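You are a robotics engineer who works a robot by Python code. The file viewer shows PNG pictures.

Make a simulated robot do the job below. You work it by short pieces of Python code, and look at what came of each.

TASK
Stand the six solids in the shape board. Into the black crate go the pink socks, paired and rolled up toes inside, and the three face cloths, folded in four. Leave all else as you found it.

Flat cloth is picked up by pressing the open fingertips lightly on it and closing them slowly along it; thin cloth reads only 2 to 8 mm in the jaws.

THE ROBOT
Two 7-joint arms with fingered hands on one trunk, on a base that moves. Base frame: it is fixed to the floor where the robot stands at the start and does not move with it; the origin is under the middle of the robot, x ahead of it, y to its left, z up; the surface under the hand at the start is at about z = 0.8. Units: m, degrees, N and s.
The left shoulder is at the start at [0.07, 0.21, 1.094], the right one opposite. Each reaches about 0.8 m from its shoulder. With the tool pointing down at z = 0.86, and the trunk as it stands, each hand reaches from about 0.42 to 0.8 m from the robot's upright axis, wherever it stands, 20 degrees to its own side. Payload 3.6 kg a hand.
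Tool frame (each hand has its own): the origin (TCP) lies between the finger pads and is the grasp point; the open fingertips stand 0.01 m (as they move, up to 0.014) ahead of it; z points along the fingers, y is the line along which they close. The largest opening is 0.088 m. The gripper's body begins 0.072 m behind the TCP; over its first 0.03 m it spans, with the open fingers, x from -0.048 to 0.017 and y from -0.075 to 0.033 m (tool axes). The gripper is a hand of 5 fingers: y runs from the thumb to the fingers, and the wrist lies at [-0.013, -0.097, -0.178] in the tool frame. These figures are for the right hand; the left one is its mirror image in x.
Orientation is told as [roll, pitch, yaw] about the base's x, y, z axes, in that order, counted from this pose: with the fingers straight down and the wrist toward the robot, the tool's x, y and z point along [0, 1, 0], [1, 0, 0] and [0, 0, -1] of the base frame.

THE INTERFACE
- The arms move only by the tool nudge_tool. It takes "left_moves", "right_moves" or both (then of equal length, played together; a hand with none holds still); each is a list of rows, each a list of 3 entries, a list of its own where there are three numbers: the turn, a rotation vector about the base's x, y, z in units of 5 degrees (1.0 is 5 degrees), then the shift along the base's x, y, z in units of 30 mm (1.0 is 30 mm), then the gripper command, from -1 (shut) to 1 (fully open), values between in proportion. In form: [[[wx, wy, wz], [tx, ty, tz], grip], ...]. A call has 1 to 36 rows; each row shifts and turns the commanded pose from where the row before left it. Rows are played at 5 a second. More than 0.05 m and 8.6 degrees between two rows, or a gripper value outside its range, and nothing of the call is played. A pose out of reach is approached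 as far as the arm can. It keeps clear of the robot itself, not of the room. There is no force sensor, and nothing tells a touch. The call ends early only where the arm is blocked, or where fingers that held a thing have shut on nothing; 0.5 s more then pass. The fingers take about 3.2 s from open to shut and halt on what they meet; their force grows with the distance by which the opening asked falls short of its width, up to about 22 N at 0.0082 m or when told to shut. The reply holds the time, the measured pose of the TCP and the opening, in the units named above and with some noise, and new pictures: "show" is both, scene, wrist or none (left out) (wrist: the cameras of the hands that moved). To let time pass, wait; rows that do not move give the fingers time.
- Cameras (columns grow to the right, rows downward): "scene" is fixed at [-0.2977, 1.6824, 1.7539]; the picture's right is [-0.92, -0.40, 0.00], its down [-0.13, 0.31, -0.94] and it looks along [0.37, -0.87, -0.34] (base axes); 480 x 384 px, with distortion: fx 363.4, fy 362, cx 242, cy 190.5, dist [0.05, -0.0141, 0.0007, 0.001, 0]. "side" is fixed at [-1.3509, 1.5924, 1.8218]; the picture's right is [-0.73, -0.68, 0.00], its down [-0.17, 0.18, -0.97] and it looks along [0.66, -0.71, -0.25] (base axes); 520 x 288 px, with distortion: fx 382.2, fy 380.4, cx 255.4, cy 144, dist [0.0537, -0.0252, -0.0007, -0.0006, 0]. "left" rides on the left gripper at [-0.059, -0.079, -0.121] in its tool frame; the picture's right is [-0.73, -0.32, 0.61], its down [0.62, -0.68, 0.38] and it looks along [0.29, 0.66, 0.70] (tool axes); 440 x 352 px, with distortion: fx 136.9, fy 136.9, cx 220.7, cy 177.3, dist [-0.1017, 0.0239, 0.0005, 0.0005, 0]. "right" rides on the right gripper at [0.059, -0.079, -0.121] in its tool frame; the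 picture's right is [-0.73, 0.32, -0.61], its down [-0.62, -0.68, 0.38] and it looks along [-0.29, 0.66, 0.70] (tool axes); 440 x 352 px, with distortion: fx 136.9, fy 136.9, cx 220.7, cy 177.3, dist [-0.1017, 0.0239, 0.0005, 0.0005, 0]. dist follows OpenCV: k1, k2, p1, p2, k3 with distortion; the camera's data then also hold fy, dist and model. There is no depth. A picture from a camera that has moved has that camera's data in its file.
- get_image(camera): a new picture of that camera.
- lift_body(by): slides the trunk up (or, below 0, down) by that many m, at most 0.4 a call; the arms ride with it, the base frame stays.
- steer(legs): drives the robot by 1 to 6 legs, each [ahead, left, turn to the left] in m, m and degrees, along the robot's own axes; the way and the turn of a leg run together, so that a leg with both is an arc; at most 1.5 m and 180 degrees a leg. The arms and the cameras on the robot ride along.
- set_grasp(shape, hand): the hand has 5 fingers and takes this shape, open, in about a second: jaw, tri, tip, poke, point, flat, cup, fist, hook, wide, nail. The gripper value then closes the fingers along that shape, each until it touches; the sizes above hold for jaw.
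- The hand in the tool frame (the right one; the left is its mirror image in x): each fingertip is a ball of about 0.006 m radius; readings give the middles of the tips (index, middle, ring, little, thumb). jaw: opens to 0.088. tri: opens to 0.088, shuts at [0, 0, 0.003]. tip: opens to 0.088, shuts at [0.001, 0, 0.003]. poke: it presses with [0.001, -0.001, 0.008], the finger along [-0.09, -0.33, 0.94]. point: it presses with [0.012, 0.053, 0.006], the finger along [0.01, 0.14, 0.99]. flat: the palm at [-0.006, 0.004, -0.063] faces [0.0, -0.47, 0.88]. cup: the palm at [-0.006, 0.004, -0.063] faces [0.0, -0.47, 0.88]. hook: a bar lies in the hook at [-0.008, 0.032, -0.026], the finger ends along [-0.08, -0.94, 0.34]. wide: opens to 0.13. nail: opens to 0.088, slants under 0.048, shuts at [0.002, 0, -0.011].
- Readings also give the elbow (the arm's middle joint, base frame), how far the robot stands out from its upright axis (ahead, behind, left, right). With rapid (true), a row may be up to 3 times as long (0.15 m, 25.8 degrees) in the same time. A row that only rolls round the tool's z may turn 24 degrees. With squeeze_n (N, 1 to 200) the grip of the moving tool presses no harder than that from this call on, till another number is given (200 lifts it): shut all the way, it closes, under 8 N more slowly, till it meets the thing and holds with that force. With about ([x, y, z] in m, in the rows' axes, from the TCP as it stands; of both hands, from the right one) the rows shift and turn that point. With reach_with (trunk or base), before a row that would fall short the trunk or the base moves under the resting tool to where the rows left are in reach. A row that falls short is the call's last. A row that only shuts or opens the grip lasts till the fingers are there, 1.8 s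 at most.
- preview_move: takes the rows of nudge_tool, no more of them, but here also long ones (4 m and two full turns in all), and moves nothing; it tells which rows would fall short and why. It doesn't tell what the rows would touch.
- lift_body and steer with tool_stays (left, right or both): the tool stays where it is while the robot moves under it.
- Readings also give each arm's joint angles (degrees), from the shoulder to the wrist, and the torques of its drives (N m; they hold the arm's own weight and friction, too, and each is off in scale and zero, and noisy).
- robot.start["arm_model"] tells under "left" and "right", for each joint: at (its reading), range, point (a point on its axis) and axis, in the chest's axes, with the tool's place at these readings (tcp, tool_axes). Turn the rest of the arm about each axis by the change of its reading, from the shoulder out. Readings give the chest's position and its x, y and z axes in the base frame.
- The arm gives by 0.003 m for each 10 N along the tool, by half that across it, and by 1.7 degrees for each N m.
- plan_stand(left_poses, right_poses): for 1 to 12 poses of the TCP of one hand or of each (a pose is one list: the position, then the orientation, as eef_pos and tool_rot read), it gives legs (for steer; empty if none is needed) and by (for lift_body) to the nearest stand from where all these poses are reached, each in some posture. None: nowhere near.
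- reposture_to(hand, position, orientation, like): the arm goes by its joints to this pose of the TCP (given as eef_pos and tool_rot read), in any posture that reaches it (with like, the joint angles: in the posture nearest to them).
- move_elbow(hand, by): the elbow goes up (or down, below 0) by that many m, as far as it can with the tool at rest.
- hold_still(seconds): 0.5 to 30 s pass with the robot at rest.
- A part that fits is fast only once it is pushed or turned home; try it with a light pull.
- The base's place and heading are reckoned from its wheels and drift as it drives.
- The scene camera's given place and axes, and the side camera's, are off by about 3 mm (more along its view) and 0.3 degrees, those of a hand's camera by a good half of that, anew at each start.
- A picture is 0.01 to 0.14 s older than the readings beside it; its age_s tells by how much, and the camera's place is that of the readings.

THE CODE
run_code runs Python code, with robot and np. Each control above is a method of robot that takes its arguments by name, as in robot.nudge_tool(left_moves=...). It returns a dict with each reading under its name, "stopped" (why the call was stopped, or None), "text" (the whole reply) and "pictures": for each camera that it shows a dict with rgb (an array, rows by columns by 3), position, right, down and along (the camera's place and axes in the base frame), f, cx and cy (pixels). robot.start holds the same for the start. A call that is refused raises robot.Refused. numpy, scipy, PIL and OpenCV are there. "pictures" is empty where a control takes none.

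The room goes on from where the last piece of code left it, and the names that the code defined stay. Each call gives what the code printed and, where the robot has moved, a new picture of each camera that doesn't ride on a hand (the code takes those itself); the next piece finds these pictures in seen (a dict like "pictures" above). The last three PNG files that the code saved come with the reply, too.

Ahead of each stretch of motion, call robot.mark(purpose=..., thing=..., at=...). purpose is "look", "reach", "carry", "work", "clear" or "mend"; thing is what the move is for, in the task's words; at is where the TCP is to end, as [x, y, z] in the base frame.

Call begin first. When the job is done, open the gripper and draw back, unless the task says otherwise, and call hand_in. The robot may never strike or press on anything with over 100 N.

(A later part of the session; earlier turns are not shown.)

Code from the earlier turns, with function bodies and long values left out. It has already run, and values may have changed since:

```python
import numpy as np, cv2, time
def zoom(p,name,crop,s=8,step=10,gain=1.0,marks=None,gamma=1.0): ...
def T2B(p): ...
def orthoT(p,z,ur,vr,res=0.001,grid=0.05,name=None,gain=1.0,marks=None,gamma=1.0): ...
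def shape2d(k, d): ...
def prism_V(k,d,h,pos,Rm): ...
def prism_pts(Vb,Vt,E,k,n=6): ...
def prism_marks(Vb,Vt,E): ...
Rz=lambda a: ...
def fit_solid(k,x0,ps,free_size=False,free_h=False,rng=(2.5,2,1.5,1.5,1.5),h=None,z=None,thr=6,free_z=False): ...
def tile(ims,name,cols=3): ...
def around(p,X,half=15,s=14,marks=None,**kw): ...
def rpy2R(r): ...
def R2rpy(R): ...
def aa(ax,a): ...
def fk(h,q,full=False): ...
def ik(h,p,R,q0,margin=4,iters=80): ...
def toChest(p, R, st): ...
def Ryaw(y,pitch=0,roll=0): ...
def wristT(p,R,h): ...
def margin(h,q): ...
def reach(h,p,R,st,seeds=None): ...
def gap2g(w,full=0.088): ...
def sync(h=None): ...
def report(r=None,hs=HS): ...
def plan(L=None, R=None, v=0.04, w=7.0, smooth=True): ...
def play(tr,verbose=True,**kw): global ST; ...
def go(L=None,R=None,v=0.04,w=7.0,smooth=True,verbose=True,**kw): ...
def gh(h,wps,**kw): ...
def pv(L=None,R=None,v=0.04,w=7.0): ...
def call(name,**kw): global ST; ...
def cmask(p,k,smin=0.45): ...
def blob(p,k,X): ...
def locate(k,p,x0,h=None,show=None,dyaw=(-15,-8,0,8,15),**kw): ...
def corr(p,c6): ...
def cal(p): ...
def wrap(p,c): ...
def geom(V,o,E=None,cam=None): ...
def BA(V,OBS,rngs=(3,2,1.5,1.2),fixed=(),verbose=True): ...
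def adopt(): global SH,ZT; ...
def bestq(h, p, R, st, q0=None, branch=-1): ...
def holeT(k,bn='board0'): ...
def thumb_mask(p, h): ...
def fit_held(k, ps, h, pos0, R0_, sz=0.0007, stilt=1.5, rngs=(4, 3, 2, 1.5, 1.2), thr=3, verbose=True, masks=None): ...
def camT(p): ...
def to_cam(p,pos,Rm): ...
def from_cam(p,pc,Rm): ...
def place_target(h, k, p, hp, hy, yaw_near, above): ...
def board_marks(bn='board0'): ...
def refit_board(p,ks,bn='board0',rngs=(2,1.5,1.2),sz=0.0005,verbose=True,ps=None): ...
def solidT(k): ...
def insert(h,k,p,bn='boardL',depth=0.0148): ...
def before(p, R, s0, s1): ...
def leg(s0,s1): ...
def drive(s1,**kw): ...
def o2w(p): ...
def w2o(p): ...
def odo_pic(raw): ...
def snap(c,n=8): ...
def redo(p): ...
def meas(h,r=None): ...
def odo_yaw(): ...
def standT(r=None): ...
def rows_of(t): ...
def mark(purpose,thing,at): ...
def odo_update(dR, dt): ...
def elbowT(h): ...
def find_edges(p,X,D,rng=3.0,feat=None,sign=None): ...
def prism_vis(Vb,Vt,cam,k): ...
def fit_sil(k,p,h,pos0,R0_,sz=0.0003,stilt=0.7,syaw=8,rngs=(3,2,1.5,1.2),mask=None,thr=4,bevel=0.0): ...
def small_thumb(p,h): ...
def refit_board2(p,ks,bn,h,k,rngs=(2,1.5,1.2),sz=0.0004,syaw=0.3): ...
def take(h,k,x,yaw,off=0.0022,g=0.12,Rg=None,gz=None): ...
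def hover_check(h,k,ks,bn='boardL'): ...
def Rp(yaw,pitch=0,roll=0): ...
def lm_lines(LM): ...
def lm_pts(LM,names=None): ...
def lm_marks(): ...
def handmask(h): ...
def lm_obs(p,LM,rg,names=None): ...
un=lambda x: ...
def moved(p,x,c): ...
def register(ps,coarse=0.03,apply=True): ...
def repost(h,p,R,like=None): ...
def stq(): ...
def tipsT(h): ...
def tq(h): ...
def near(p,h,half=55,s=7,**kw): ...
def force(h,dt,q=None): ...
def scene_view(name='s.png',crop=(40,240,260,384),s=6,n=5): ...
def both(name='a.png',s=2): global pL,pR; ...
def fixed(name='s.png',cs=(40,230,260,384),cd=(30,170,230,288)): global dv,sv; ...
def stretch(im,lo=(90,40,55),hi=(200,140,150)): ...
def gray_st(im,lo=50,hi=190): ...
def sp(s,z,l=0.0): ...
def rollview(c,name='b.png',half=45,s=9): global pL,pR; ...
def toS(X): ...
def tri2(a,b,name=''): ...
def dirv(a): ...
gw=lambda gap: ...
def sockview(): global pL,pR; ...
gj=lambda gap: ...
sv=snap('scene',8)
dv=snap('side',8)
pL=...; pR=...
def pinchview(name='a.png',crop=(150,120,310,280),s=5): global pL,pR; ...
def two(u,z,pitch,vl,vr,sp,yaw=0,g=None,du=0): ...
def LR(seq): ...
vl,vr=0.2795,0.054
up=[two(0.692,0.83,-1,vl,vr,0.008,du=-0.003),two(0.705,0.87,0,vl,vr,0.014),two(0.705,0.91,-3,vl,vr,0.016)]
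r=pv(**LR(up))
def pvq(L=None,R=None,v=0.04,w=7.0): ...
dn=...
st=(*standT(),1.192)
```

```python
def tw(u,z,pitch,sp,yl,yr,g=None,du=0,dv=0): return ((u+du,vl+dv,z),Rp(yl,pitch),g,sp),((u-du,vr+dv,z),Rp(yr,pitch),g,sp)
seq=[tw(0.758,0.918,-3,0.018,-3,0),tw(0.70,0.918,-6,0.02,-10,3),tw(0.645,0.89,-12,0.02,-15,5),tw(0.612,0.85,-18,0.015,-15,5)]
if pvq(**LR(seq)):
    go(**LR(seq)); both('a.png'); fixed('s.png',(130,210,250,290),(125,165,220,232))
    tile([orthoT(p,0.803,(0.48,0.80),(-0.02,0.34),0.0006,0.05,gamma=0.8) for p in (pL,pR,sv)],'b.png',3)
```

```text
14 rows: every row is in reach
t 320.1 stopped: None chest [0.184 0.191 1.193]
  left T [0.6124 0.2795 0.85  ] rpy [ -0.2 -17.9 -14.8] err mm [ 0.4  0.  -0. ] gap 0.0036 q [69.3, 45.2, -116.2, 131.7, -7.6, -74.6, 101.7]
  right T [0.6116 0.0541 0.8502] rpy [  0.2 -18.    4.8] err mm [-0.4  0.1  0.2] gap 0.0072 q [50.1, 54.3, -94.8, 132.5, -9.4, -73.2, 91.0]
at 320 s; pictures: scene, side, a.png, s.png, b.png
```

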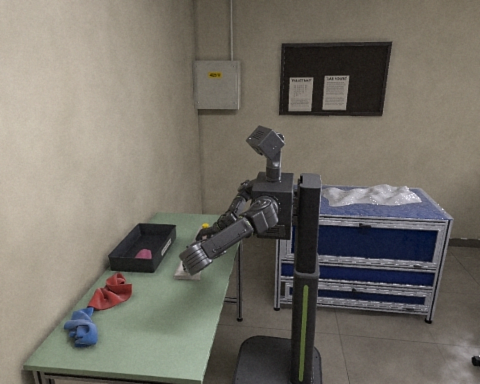

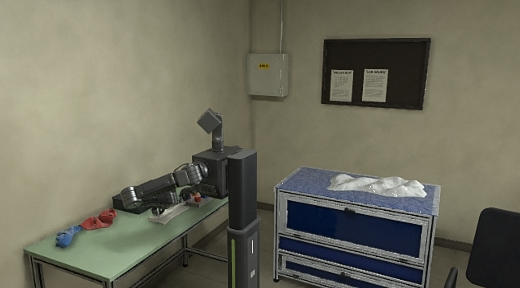

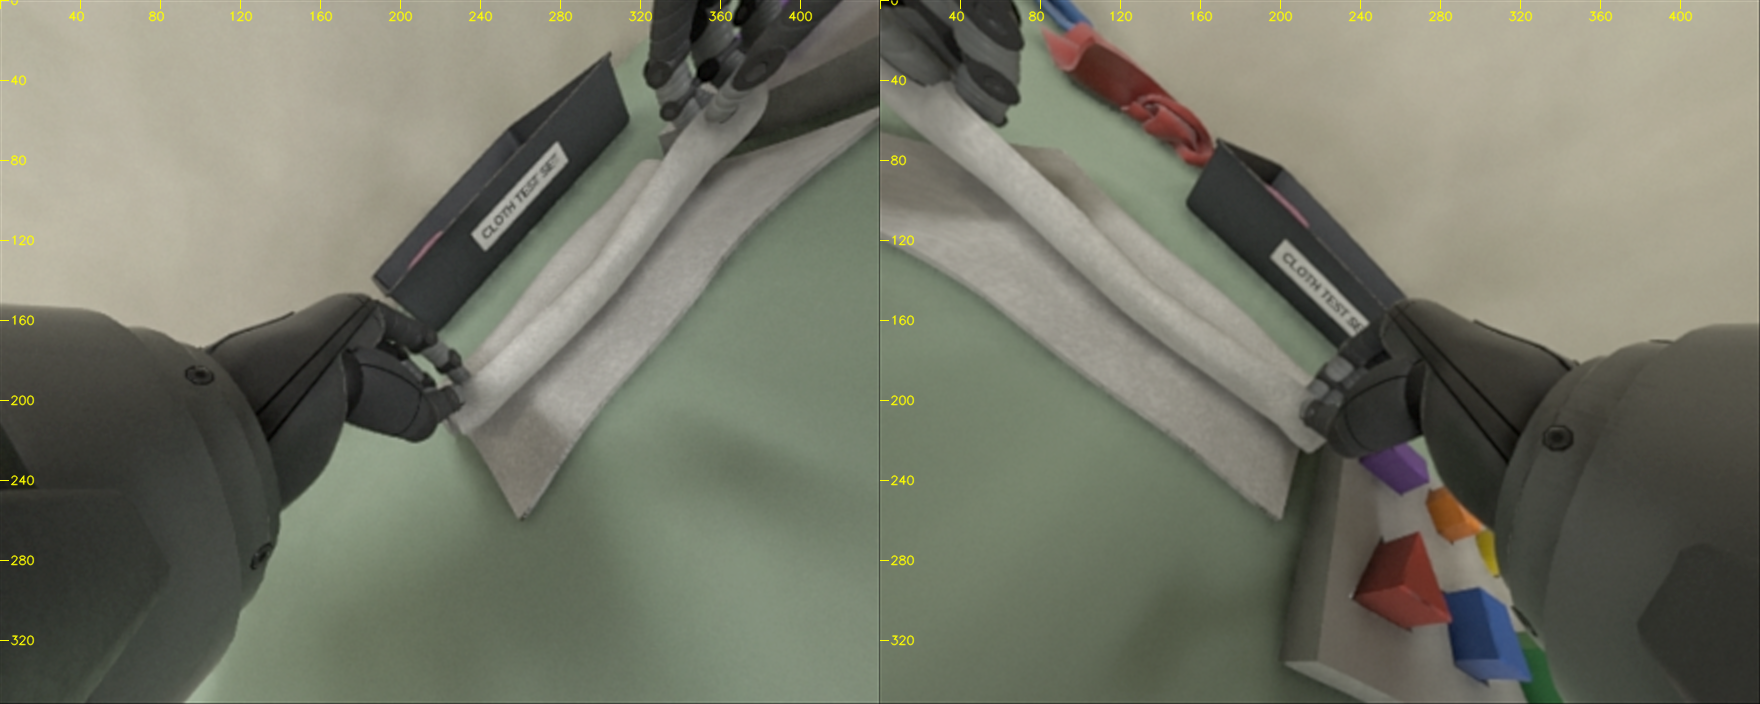

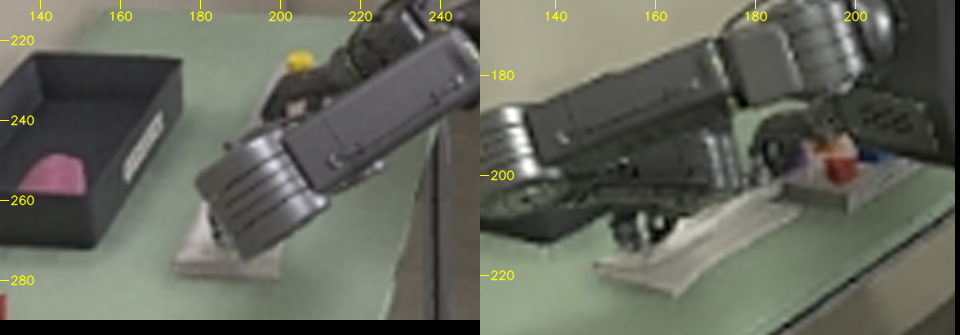

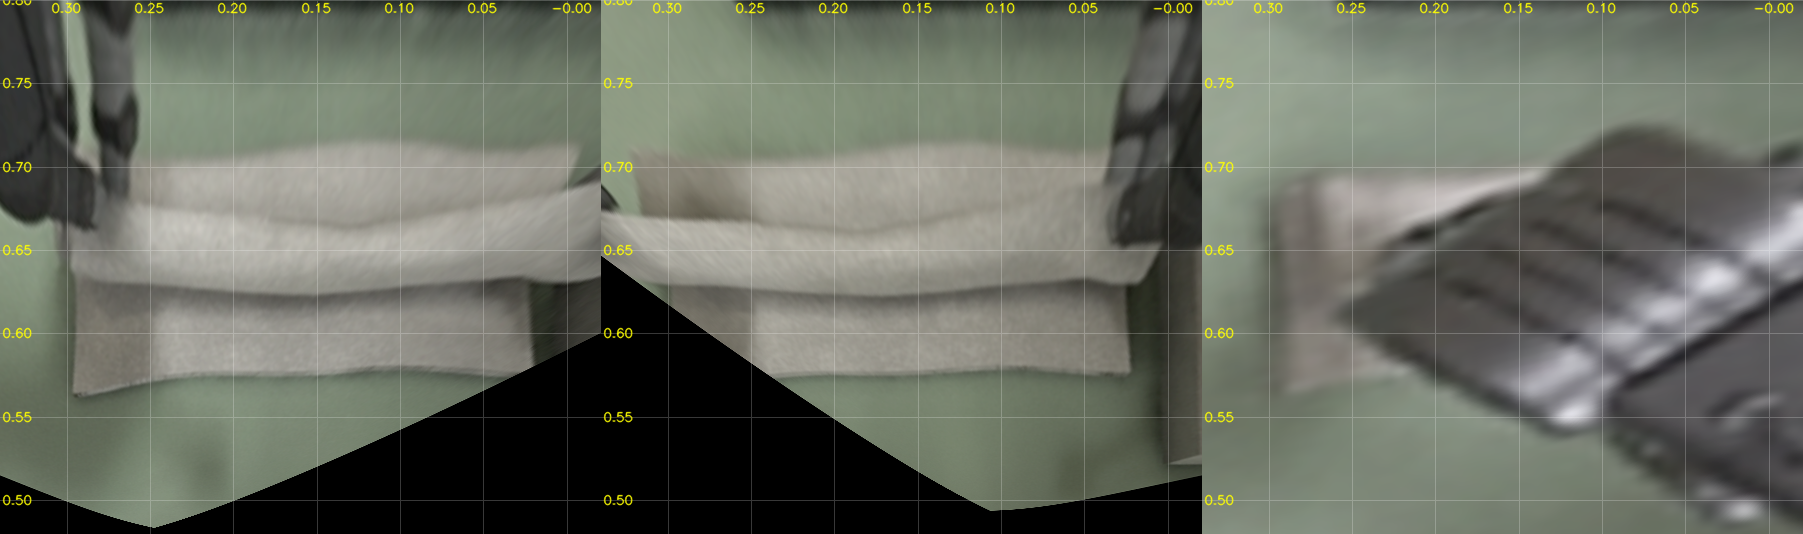

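```python
seq=[tw(0.655,0.88,-18,0.018,-13,5),tw(0.722,0.888,-20,0.018,-10,3),tw(0.685,0.862,-28,0.014,-10,3),tw(0.648,0.84,-35,0.012,-12,5)]
if pvq(**LR(seq)):
    mark('work','white face cloth',(0.648,0.054,0.84))
    go(**LR(seq)); both('a.png'); fixed('s.png',(130,210,250,290),(125,165,220,232))
    tile([orthoT(p,0.803,(0.48,0.80),(-0.02,0.34),0.0006,0.05,gamma=0.8) for p in (pL,pR,sv)],'b.png',3)
```

```text
15 rows: every row is in reach
t 324.0 stopped: None chest [0.184 0.191 1.192]
  left T [0.6487 0.2792 0.8403] rpy [  0.  -34.7 -12. ] err mm [ 0.7 -0.3  0.3] gap 0.0036 q [56.8, 44.0, -111.0, 122.2, -32.0, -76.1, 107.0]
  right T [0.6478 0.0541 0.8397] rpy [  0.2 -34.9   4.6] err mm [-0.2  0.1 -0.3] gap 0.0072 q [44.6, 51.2, -96.6, 122.6, -35.0, -70.4, 102.3]
at 324 s; pictures: scene, side, a.png, s.png, b.png
```

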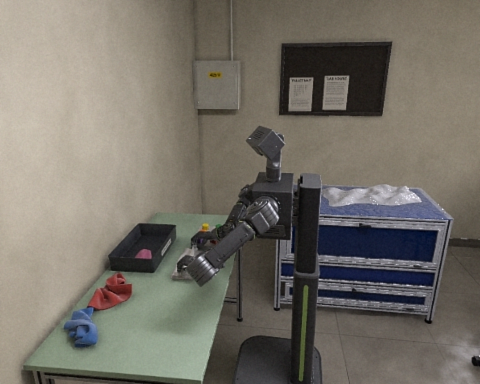

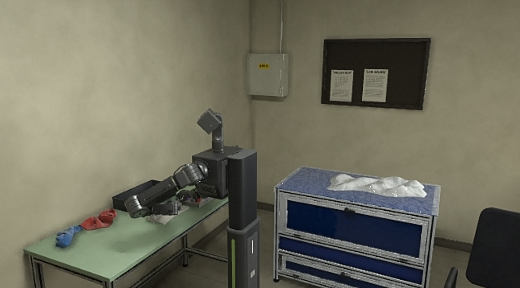

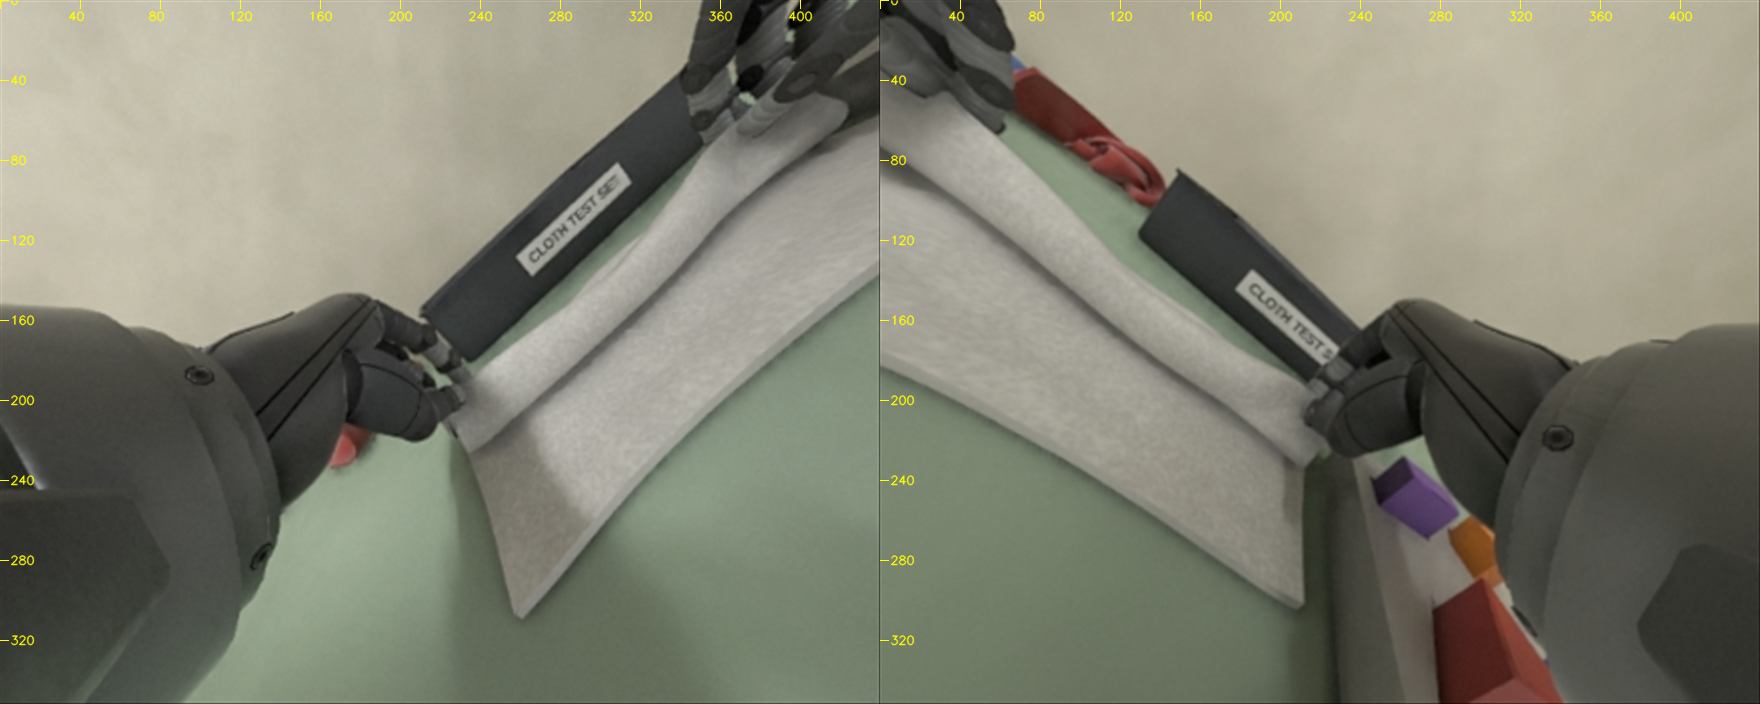

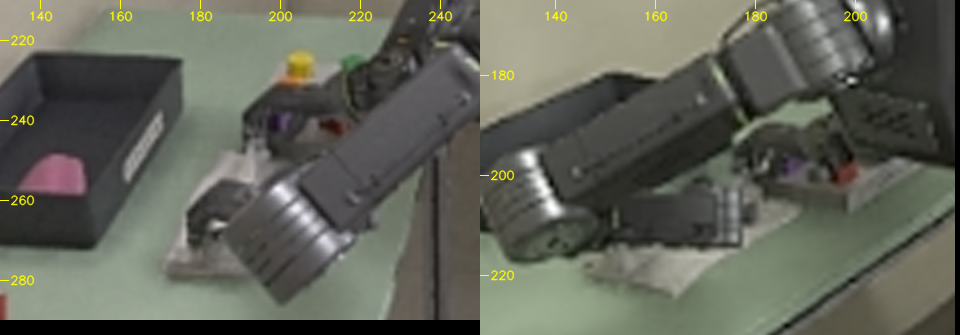

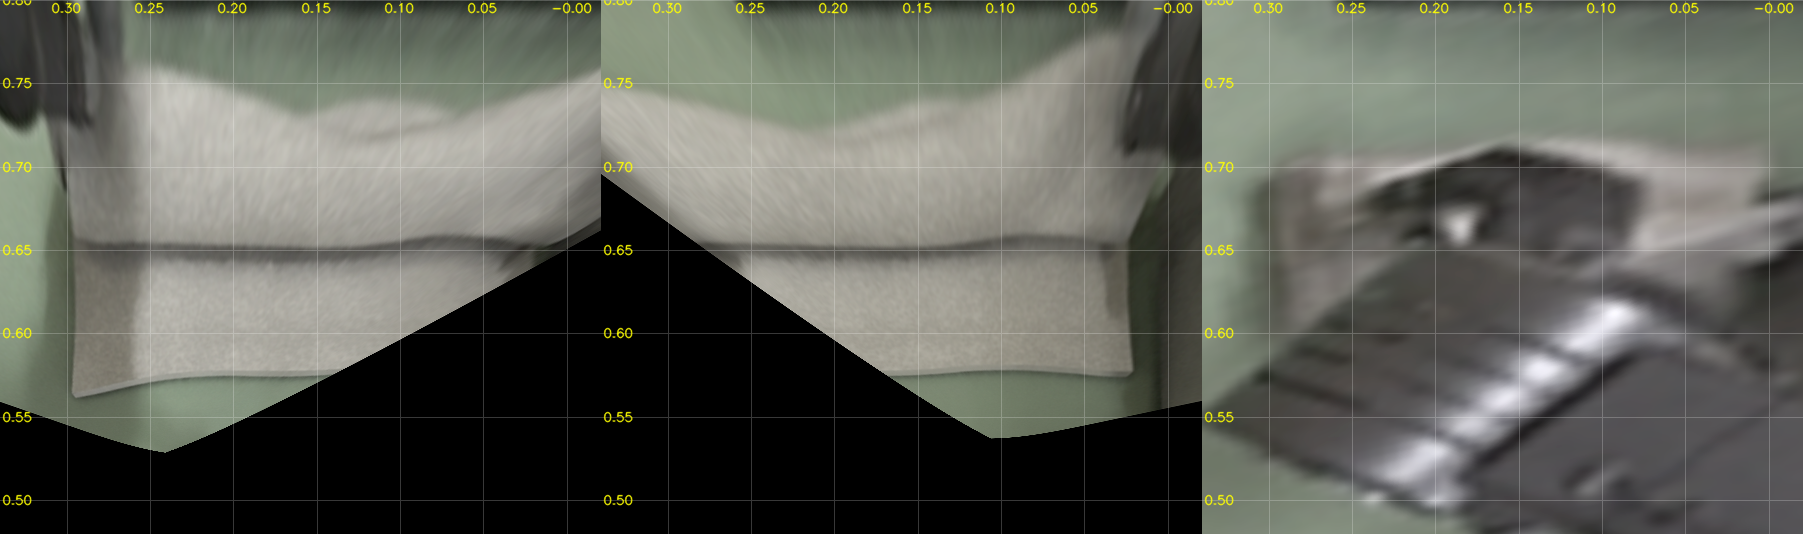

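```python
seq=[tw(0.628,0.842,-25,5,-13,5,gj(0.042))]
if pvq(**LR(seq)):
    mark('clear','white face cloth',(0.628,0.054,0.842))
    go(**LR(seq),smooth=False); both('a.png'); print(tipsT('left'),tipsT('right'))
    tile([orthoT(p,0.806,(0.48,0.80),(-0.02,0.34),0.0006,0.05,gamma=0.8) for p in (pL,pR)],'b.png',3)
```

```text
5 rows: every row is in reach
t 325.5 stopped: None chest [0.184 0.191 1.192]
  left T [0.6279 0.2796 0.8419] rpy [  0.1 -24.7 -13. ] err mm [-0.1  0.1 -0.1] gap 0.0408 q [56.3, 46.3, -106.0, 127.7, -18.9, -74.3, 98.3]
  right T [0.6282 0.0551 0.842 ] rpy [ -0.2 -24.9   4.8] err mm [ 0.2  1.1 -0. ] gap 0.0408 q [47.3, 52.7, -95.5, 128.2, -20.3, -71.7, 95.0]
[[0.652  0.2697 0.8506]
 [0.6551 0.2826 0.8505]
 [0.6573 0.2968 0.8521]
 [0.6569 0.31   0.8631]
 [0.6046 0.2857 0.828 ]] [[0.6541 0.0616 0.8509]
 [0.6549 0.0491 0.8504]
 [0.654  0.0346 0.8537]
 [0.6529 0.0215 0.863 ]
 [0.6058 0.0525 0.8278]]
at 326 s; pictures: scene, side, a.png, b.png
```

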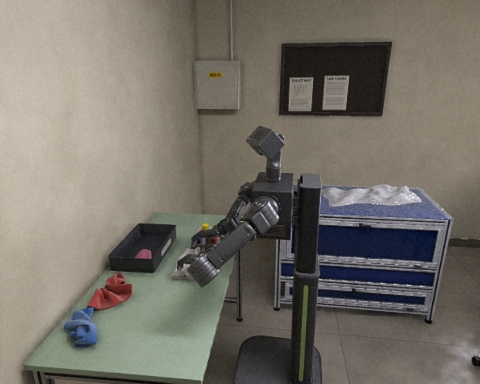

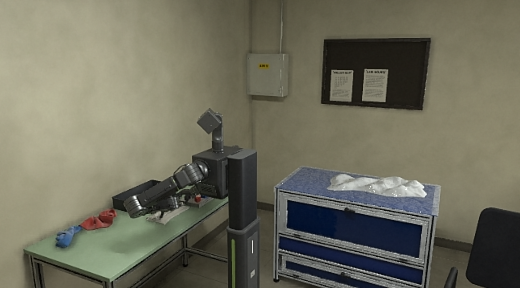

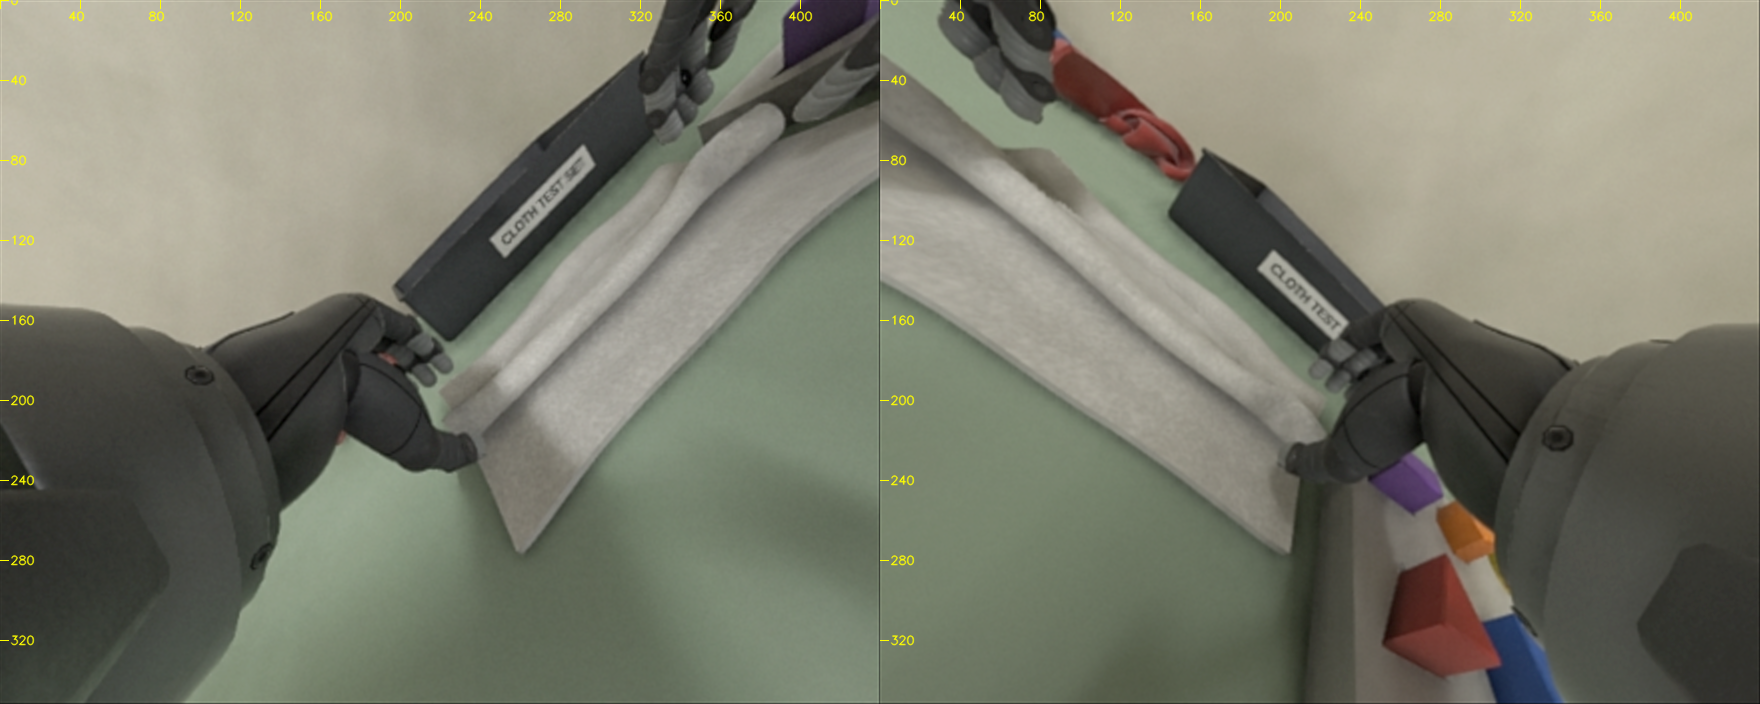

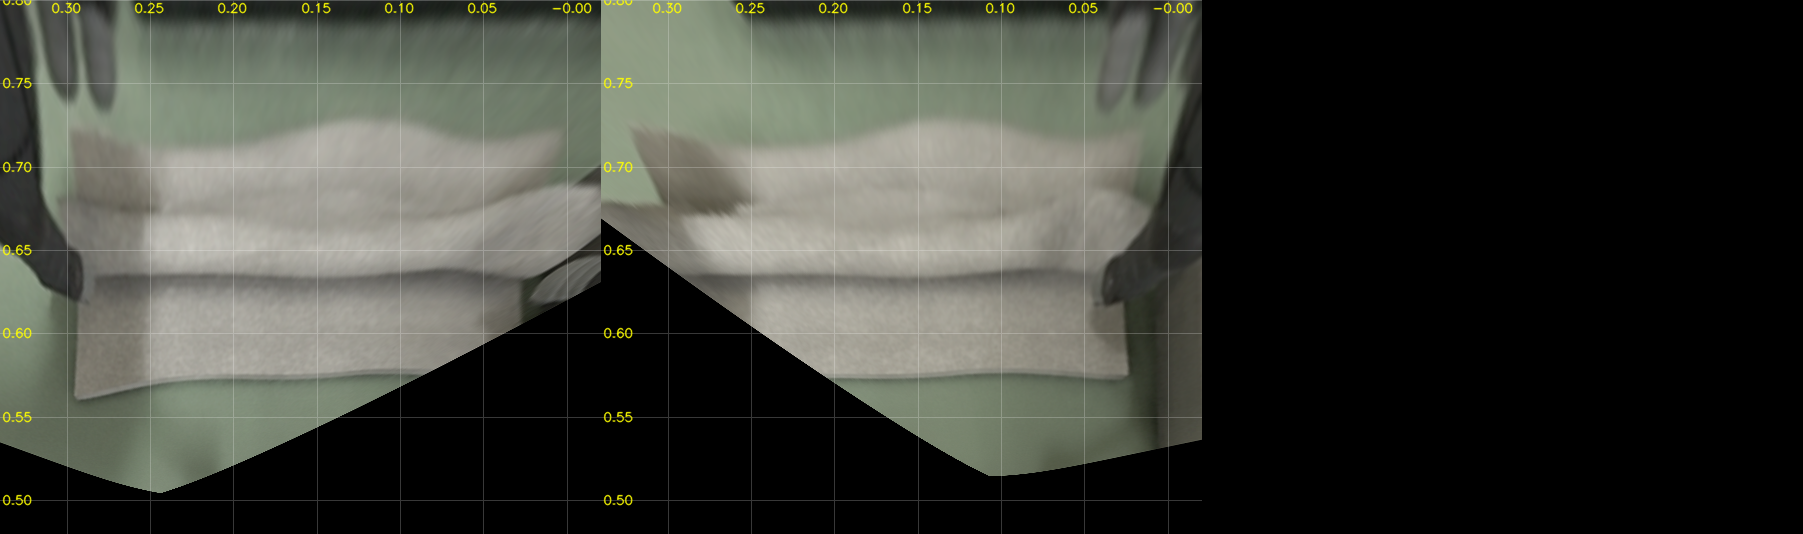

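```python
pL=snap('left',10); pR=snap('right',10); sv=snap('scene',10)
def prof(v,us=np.arange(0.56,0.73,0.02),zs=(0.8015,0.8115,0.8215,0.8315)):
    return [T2B(np.array([[u,v,z] for u in np.linspace(us[0],us[-1],12)])) for z in zs]+[T2B(np.array([[u,v,zs[0]],[u,v,zs[-1]]])) for u in us]
a=zoom(pL,None,(310,20,440,130),7,20,gain=1.3,gamma=0.9); b=zoom(sv,None,(165,235,215,285),16,10,gain=1.2,gamma=0.9)
tile([a,b],'a.png',2)
a=zoom(pL,None,(310,20,440,130),7,20,gain=1.3,gamma=0.9,marks=prof(0.03)); b=zoom(sv,None,(165,235,215,285),16,10,gain=1.2,gamma=0.9,marks=prof(0.295))
tile([a,b],'b.png',2)
```

```text
at 326 s; pictures: a.png, b.png
```

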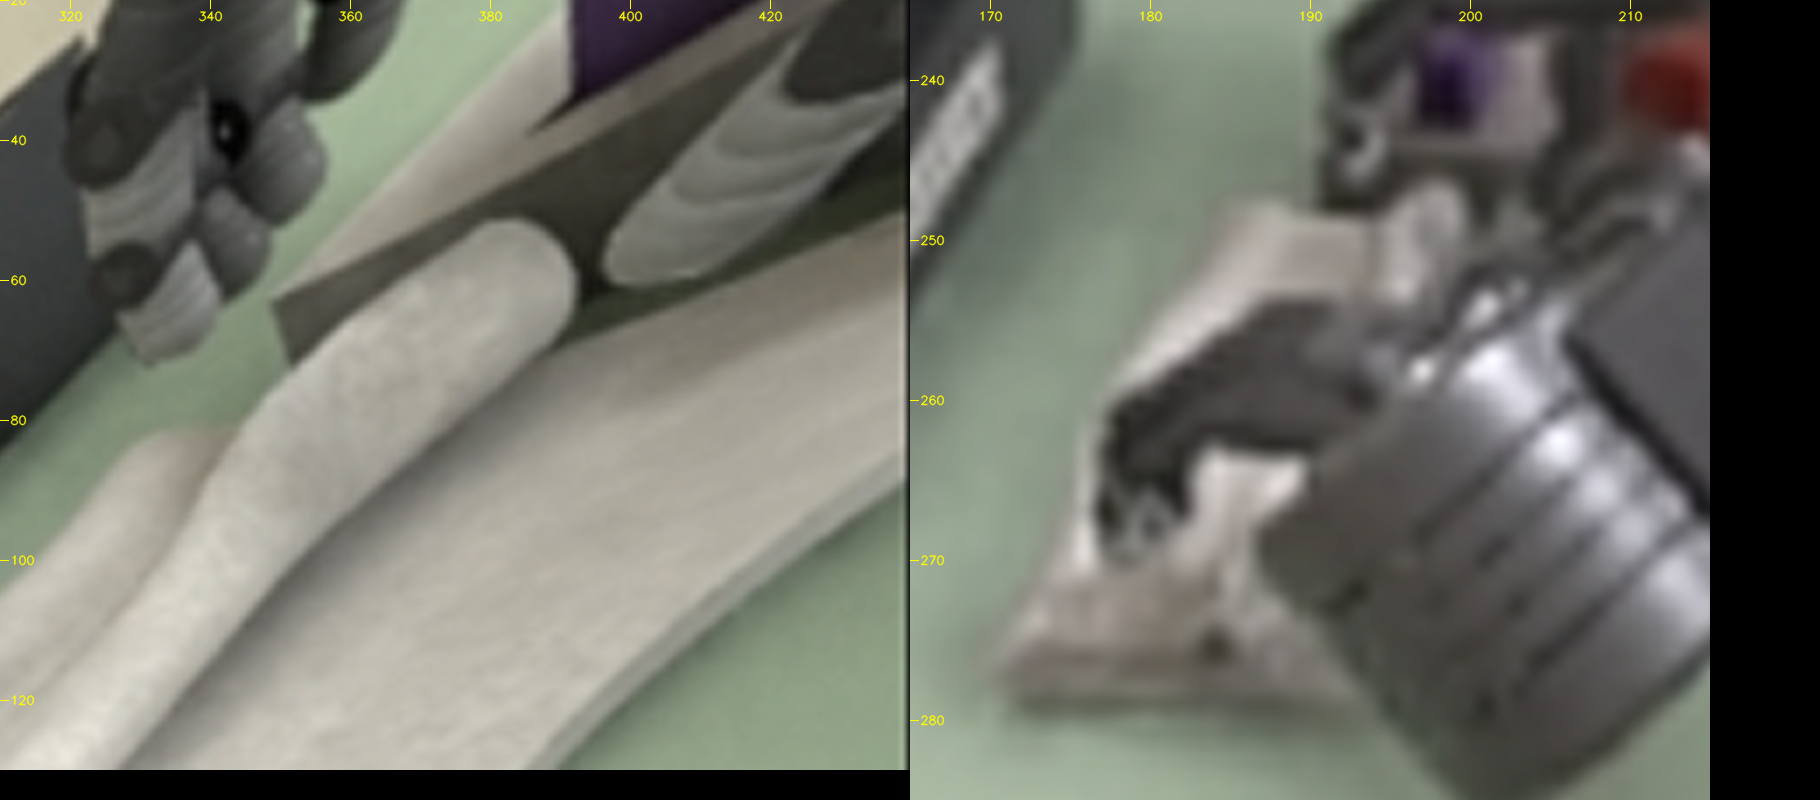

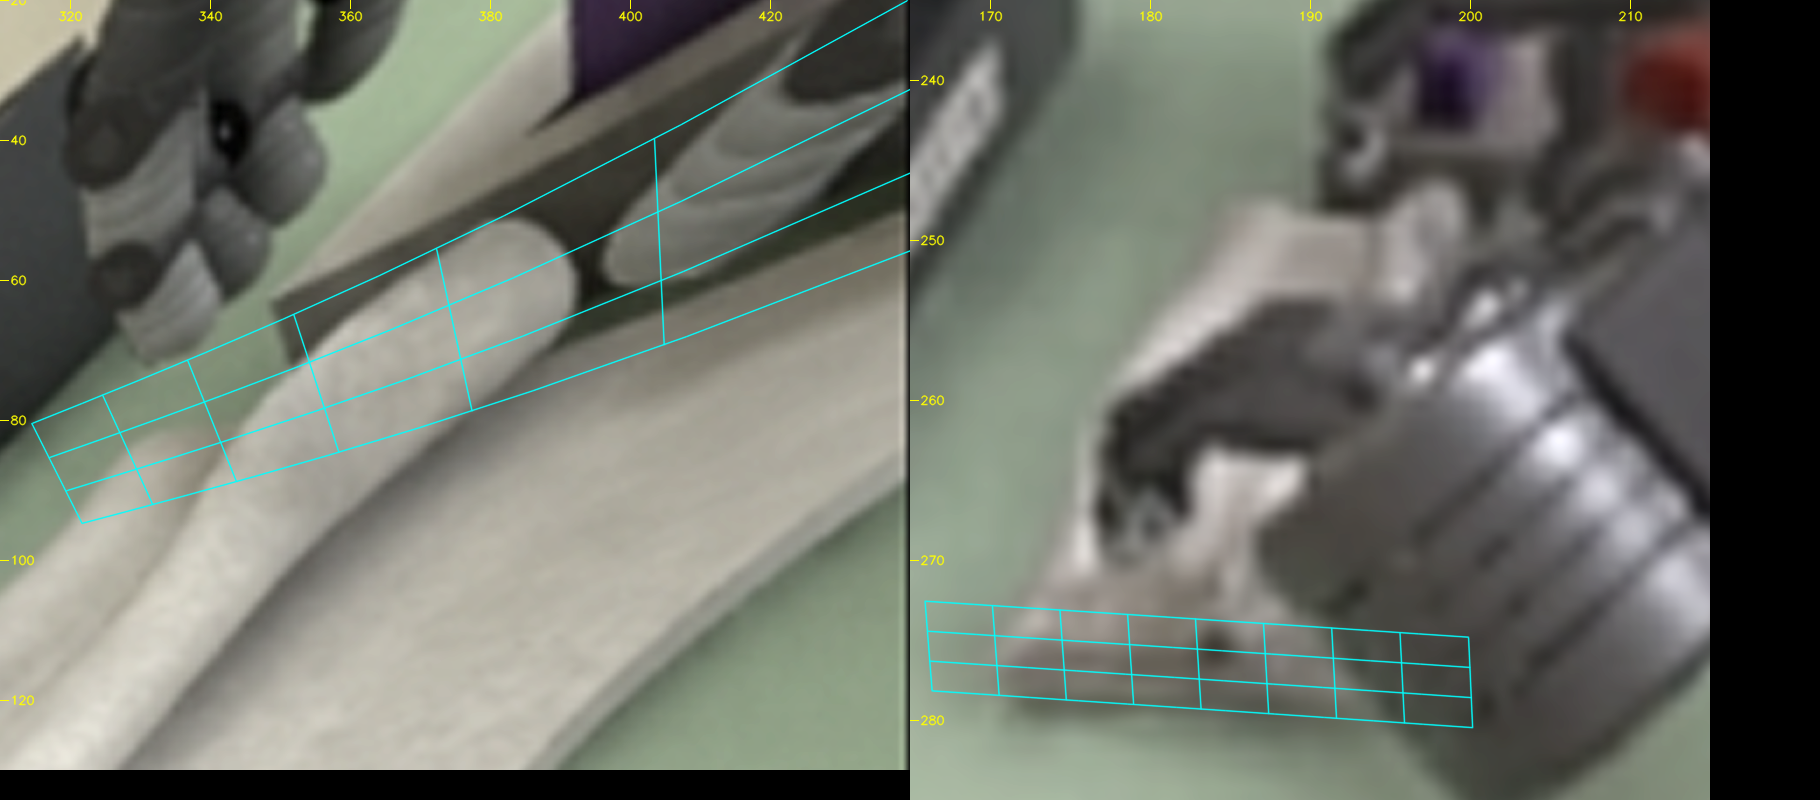

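```python
def tcp_f(tip,R,gap,h):
    # TCP so that the middle between index and middle fingertips is at tip
    off=np.array([0.002 if h=='left' else -0.002,gap/2+0.0065,0.0035]); return np.array(tip,float)-R@off
def tcp_t(tip,R,gap): return np.array(tip,float)-R@np.array([0,-(gap/2+0.0065),0.002])
def fw(u,z,pitch,gap,sp,vL=0.252,vR=0.075,yl=-14,yr=10):
    RL,RR=Rp(yl,pitch),Rp(yr,pitch)
    return (tcp_f((u,vL,z),RL,gap,'left'),RL,gj(gap),sp),(tcp_f((u,vR,z),RR,gap,'right'),RR,gj(gap),sp)
s1_=[fw(0.682,0.85,10,0.055,0.015),fw(0.681,0.8205,18,0.06,0.012)]
s2_=[fw(0.655,0.8185,18,0.06,0.009),fw(0.62,0.8185,18,0.06,0.009)]
s3_=[fw(0.575,0.8185,18,0.06,0.009)]
print(s1_[-1][0][0],s3_[-1][0][0])
if pvq(**LR(s1_+s2_+s3_)):
    mark('work','white face cloth',s3_[-1][1][0])
    go(**LR(s1_+s2_)); print(tipsT('left'),tipsT('right')); both('a.png'); fixed('s.png',(160,230,230,290),(135,185,205,232))
```

```text
[0.6479 0.2582 0.8351] [0.5419 0.2582 0.8331]
21 rows: every row is in reach
t 329.5 stopped: None chest [0.185 0.191 1.192]
  left T [0.5871 0.2581 0.8332] rpy [ -0.   18.3 -14. ] err mm [ 0.2 -0.1  0.1] gap 0.06 q [77.2, 35.5, -107.9, 119.8, 48.1, -70.6, 82.9]
  right T [0.5868 0.0718 0.8331] rpy [ 0.1 18.   9.9] err mm [ 0.3  0.7 -0. ] gap 0.0604 q [67.5, 46.0, -96.9, 122.0, 45.6, -72.6, 72.3]
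[[0.6184 0.2443 0.8179]
 [0.6215 0.2597 0.8186]
 [0.6259 0.274  0.8214]
 [0.6314 0.2839 0.8315]
 [0.552  0.2667 0.8425]] [[0.6186 0.0824 0.8192]
 [0.6214 0.0692 0.8194]
 [0.6245 0.0554 0.822 ]
 [0.6314 0.0434 0.832 ]
 [0.5511 0.0659 0.8419]]
at 330 s; pictures: scene, side, a.png, s.png
```

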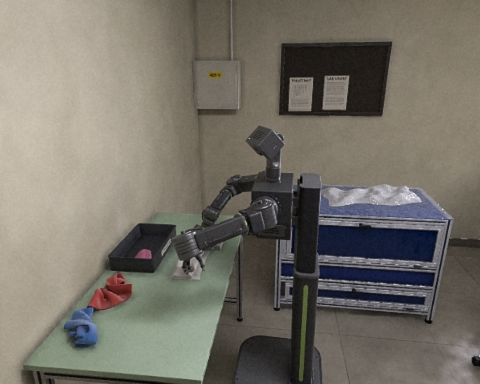

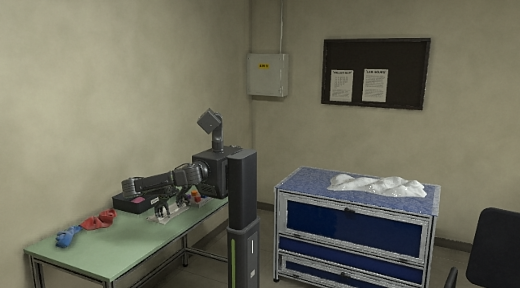

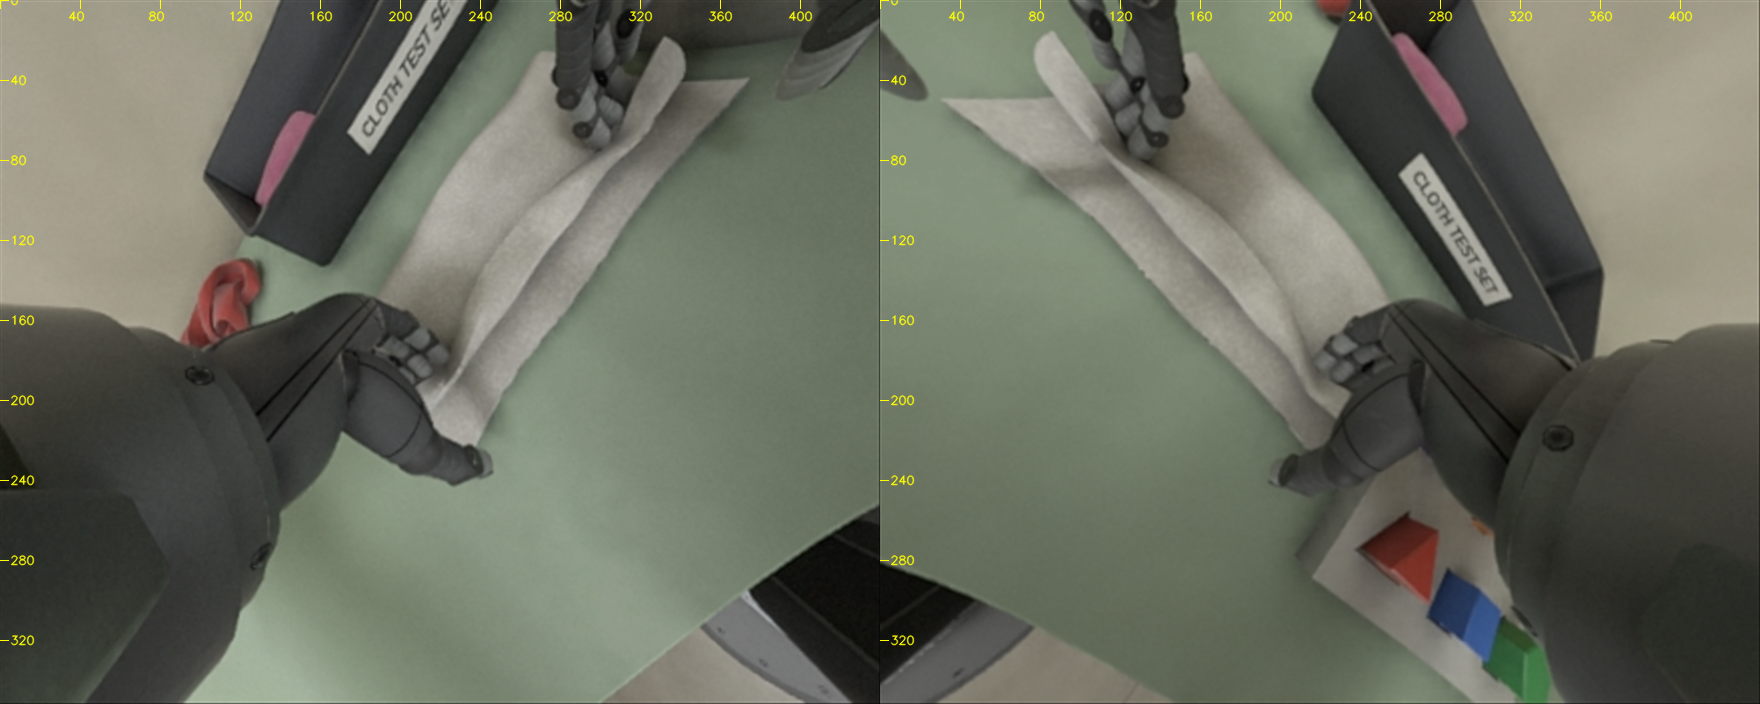

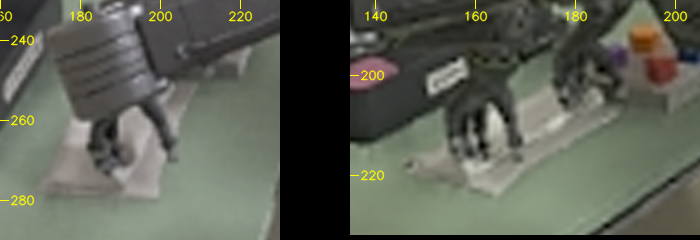

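```python
s3_=[fw(0.595,0.817,18,0.06,0.009),fw(0.562,0.8165,18,0.06,0.009)]
if pvq(**LR(s3_)):
    go(**LR(s3_)); both('a.png'); fixed('s.png',(160,230,230,290),(135,185,205,232))
    tile([orthoT(p,0.808,(0.48,0.80),(-0.02,0.34),0.0006,0.05,gamma=0.8) for p in (pL,pR)],'b.png',2)
```

```text
7 rows: every row is in reach
t 331.9 stopped: None chest [0.185 0.191 1.192]
  left T [0.5293 0.258  0.8313] rpy [ -0.   18.3 -14. ] err mm [ 0.4 -0.2  0.2] gap 0.0616 q [80.9, 33.7, -116.7, 129.8, 42.9, -72.6, 96.4]
  right T [0.5288 0.0712 0.8319] rpy [ 0.1 18.   9.9] err mm [0.3 0.1 0.8] gap 0.06 q [74.8, 47.2, -110.7, 132.8, 40.1, -72.3, 85.6]
at 332 s; pictures: scene, side, a.png, s.png, b.png
```

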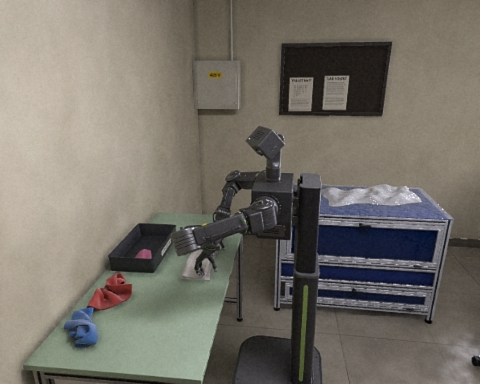

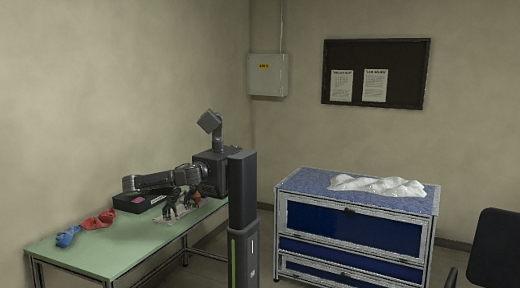

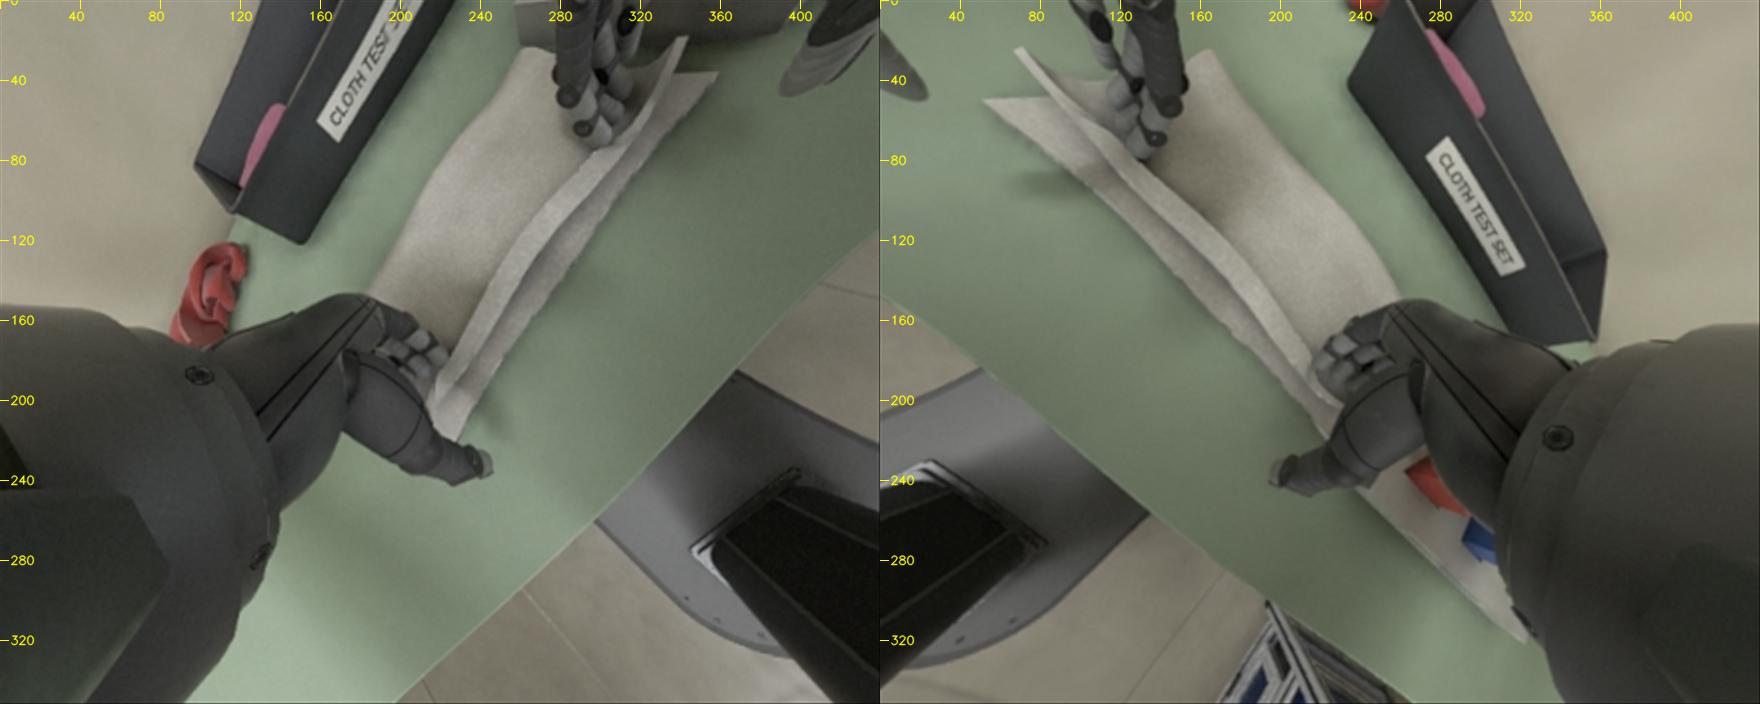

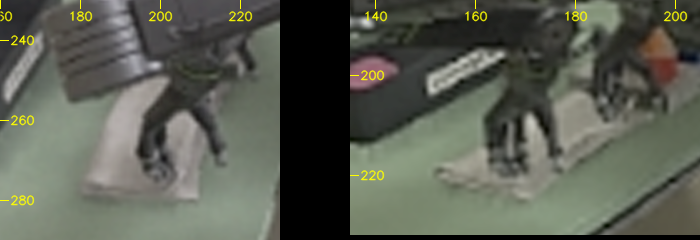

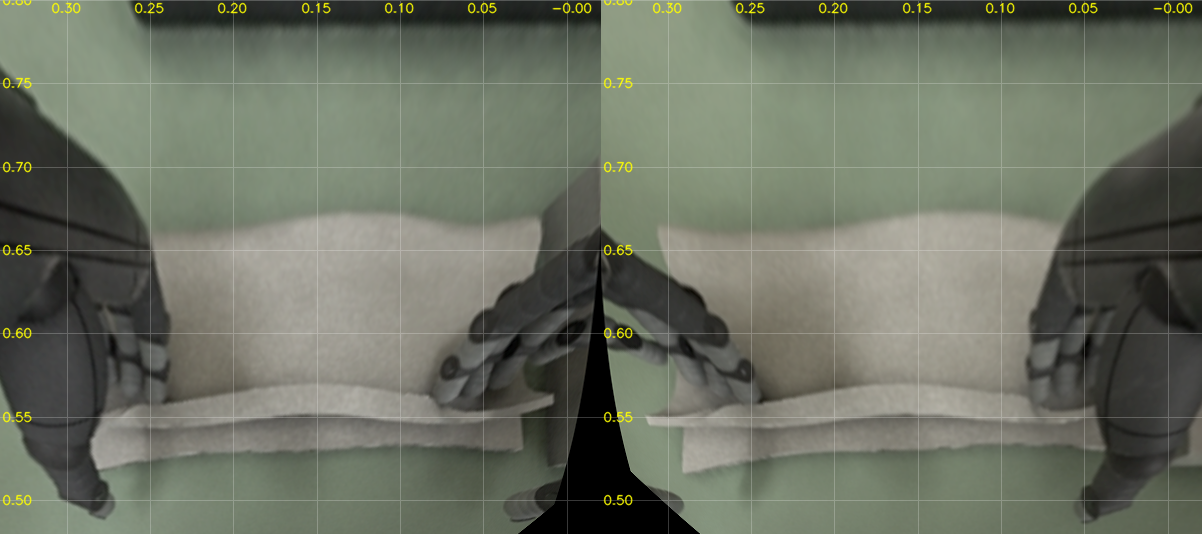

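```python
s3_=[fw(0.561,0.8235,18,0.06,0.006),fw(0.54,0.824,18,0.06,0.008),fw(0.515,0.819,18,0.06,0.008)]
if pvq(**LR(s3_)):
    go(**LR(s3_)); both('a.png'); fixed('s.png',(160,230,230,290),(135,185,205,232))
    tile([orthoT(p,0.808,(0.44,0.76),(-0.02,0.34),0.0006,0.05,gamma=0.8) for p in (pL,pR)],'b.png',2)
```

```text
9 rows: every row is in reach
t 334.6 stopped: None chest [0.184 0.191 1.192]
  left T [0.4821 0.2585 0.8337] rpy [ -0.   18.3 -14. ] err mm [0.3 0.3 0.1] gap 0.06 q [84.0, 29.5, -124.1, 137.2, 38.8, -75.3, 108.7]
  right T [0.4822 0.0714 0.8342] rpy [ 0.1 18.   9.9] err mm [0.6 0.3 0.6] gap 0.06 q [75.1, 47.3, -116.4, 140.7, 34.0, -76.2, 93.6]
at 335 s; pictures: scene, side, a.png, s.png, b.png
```

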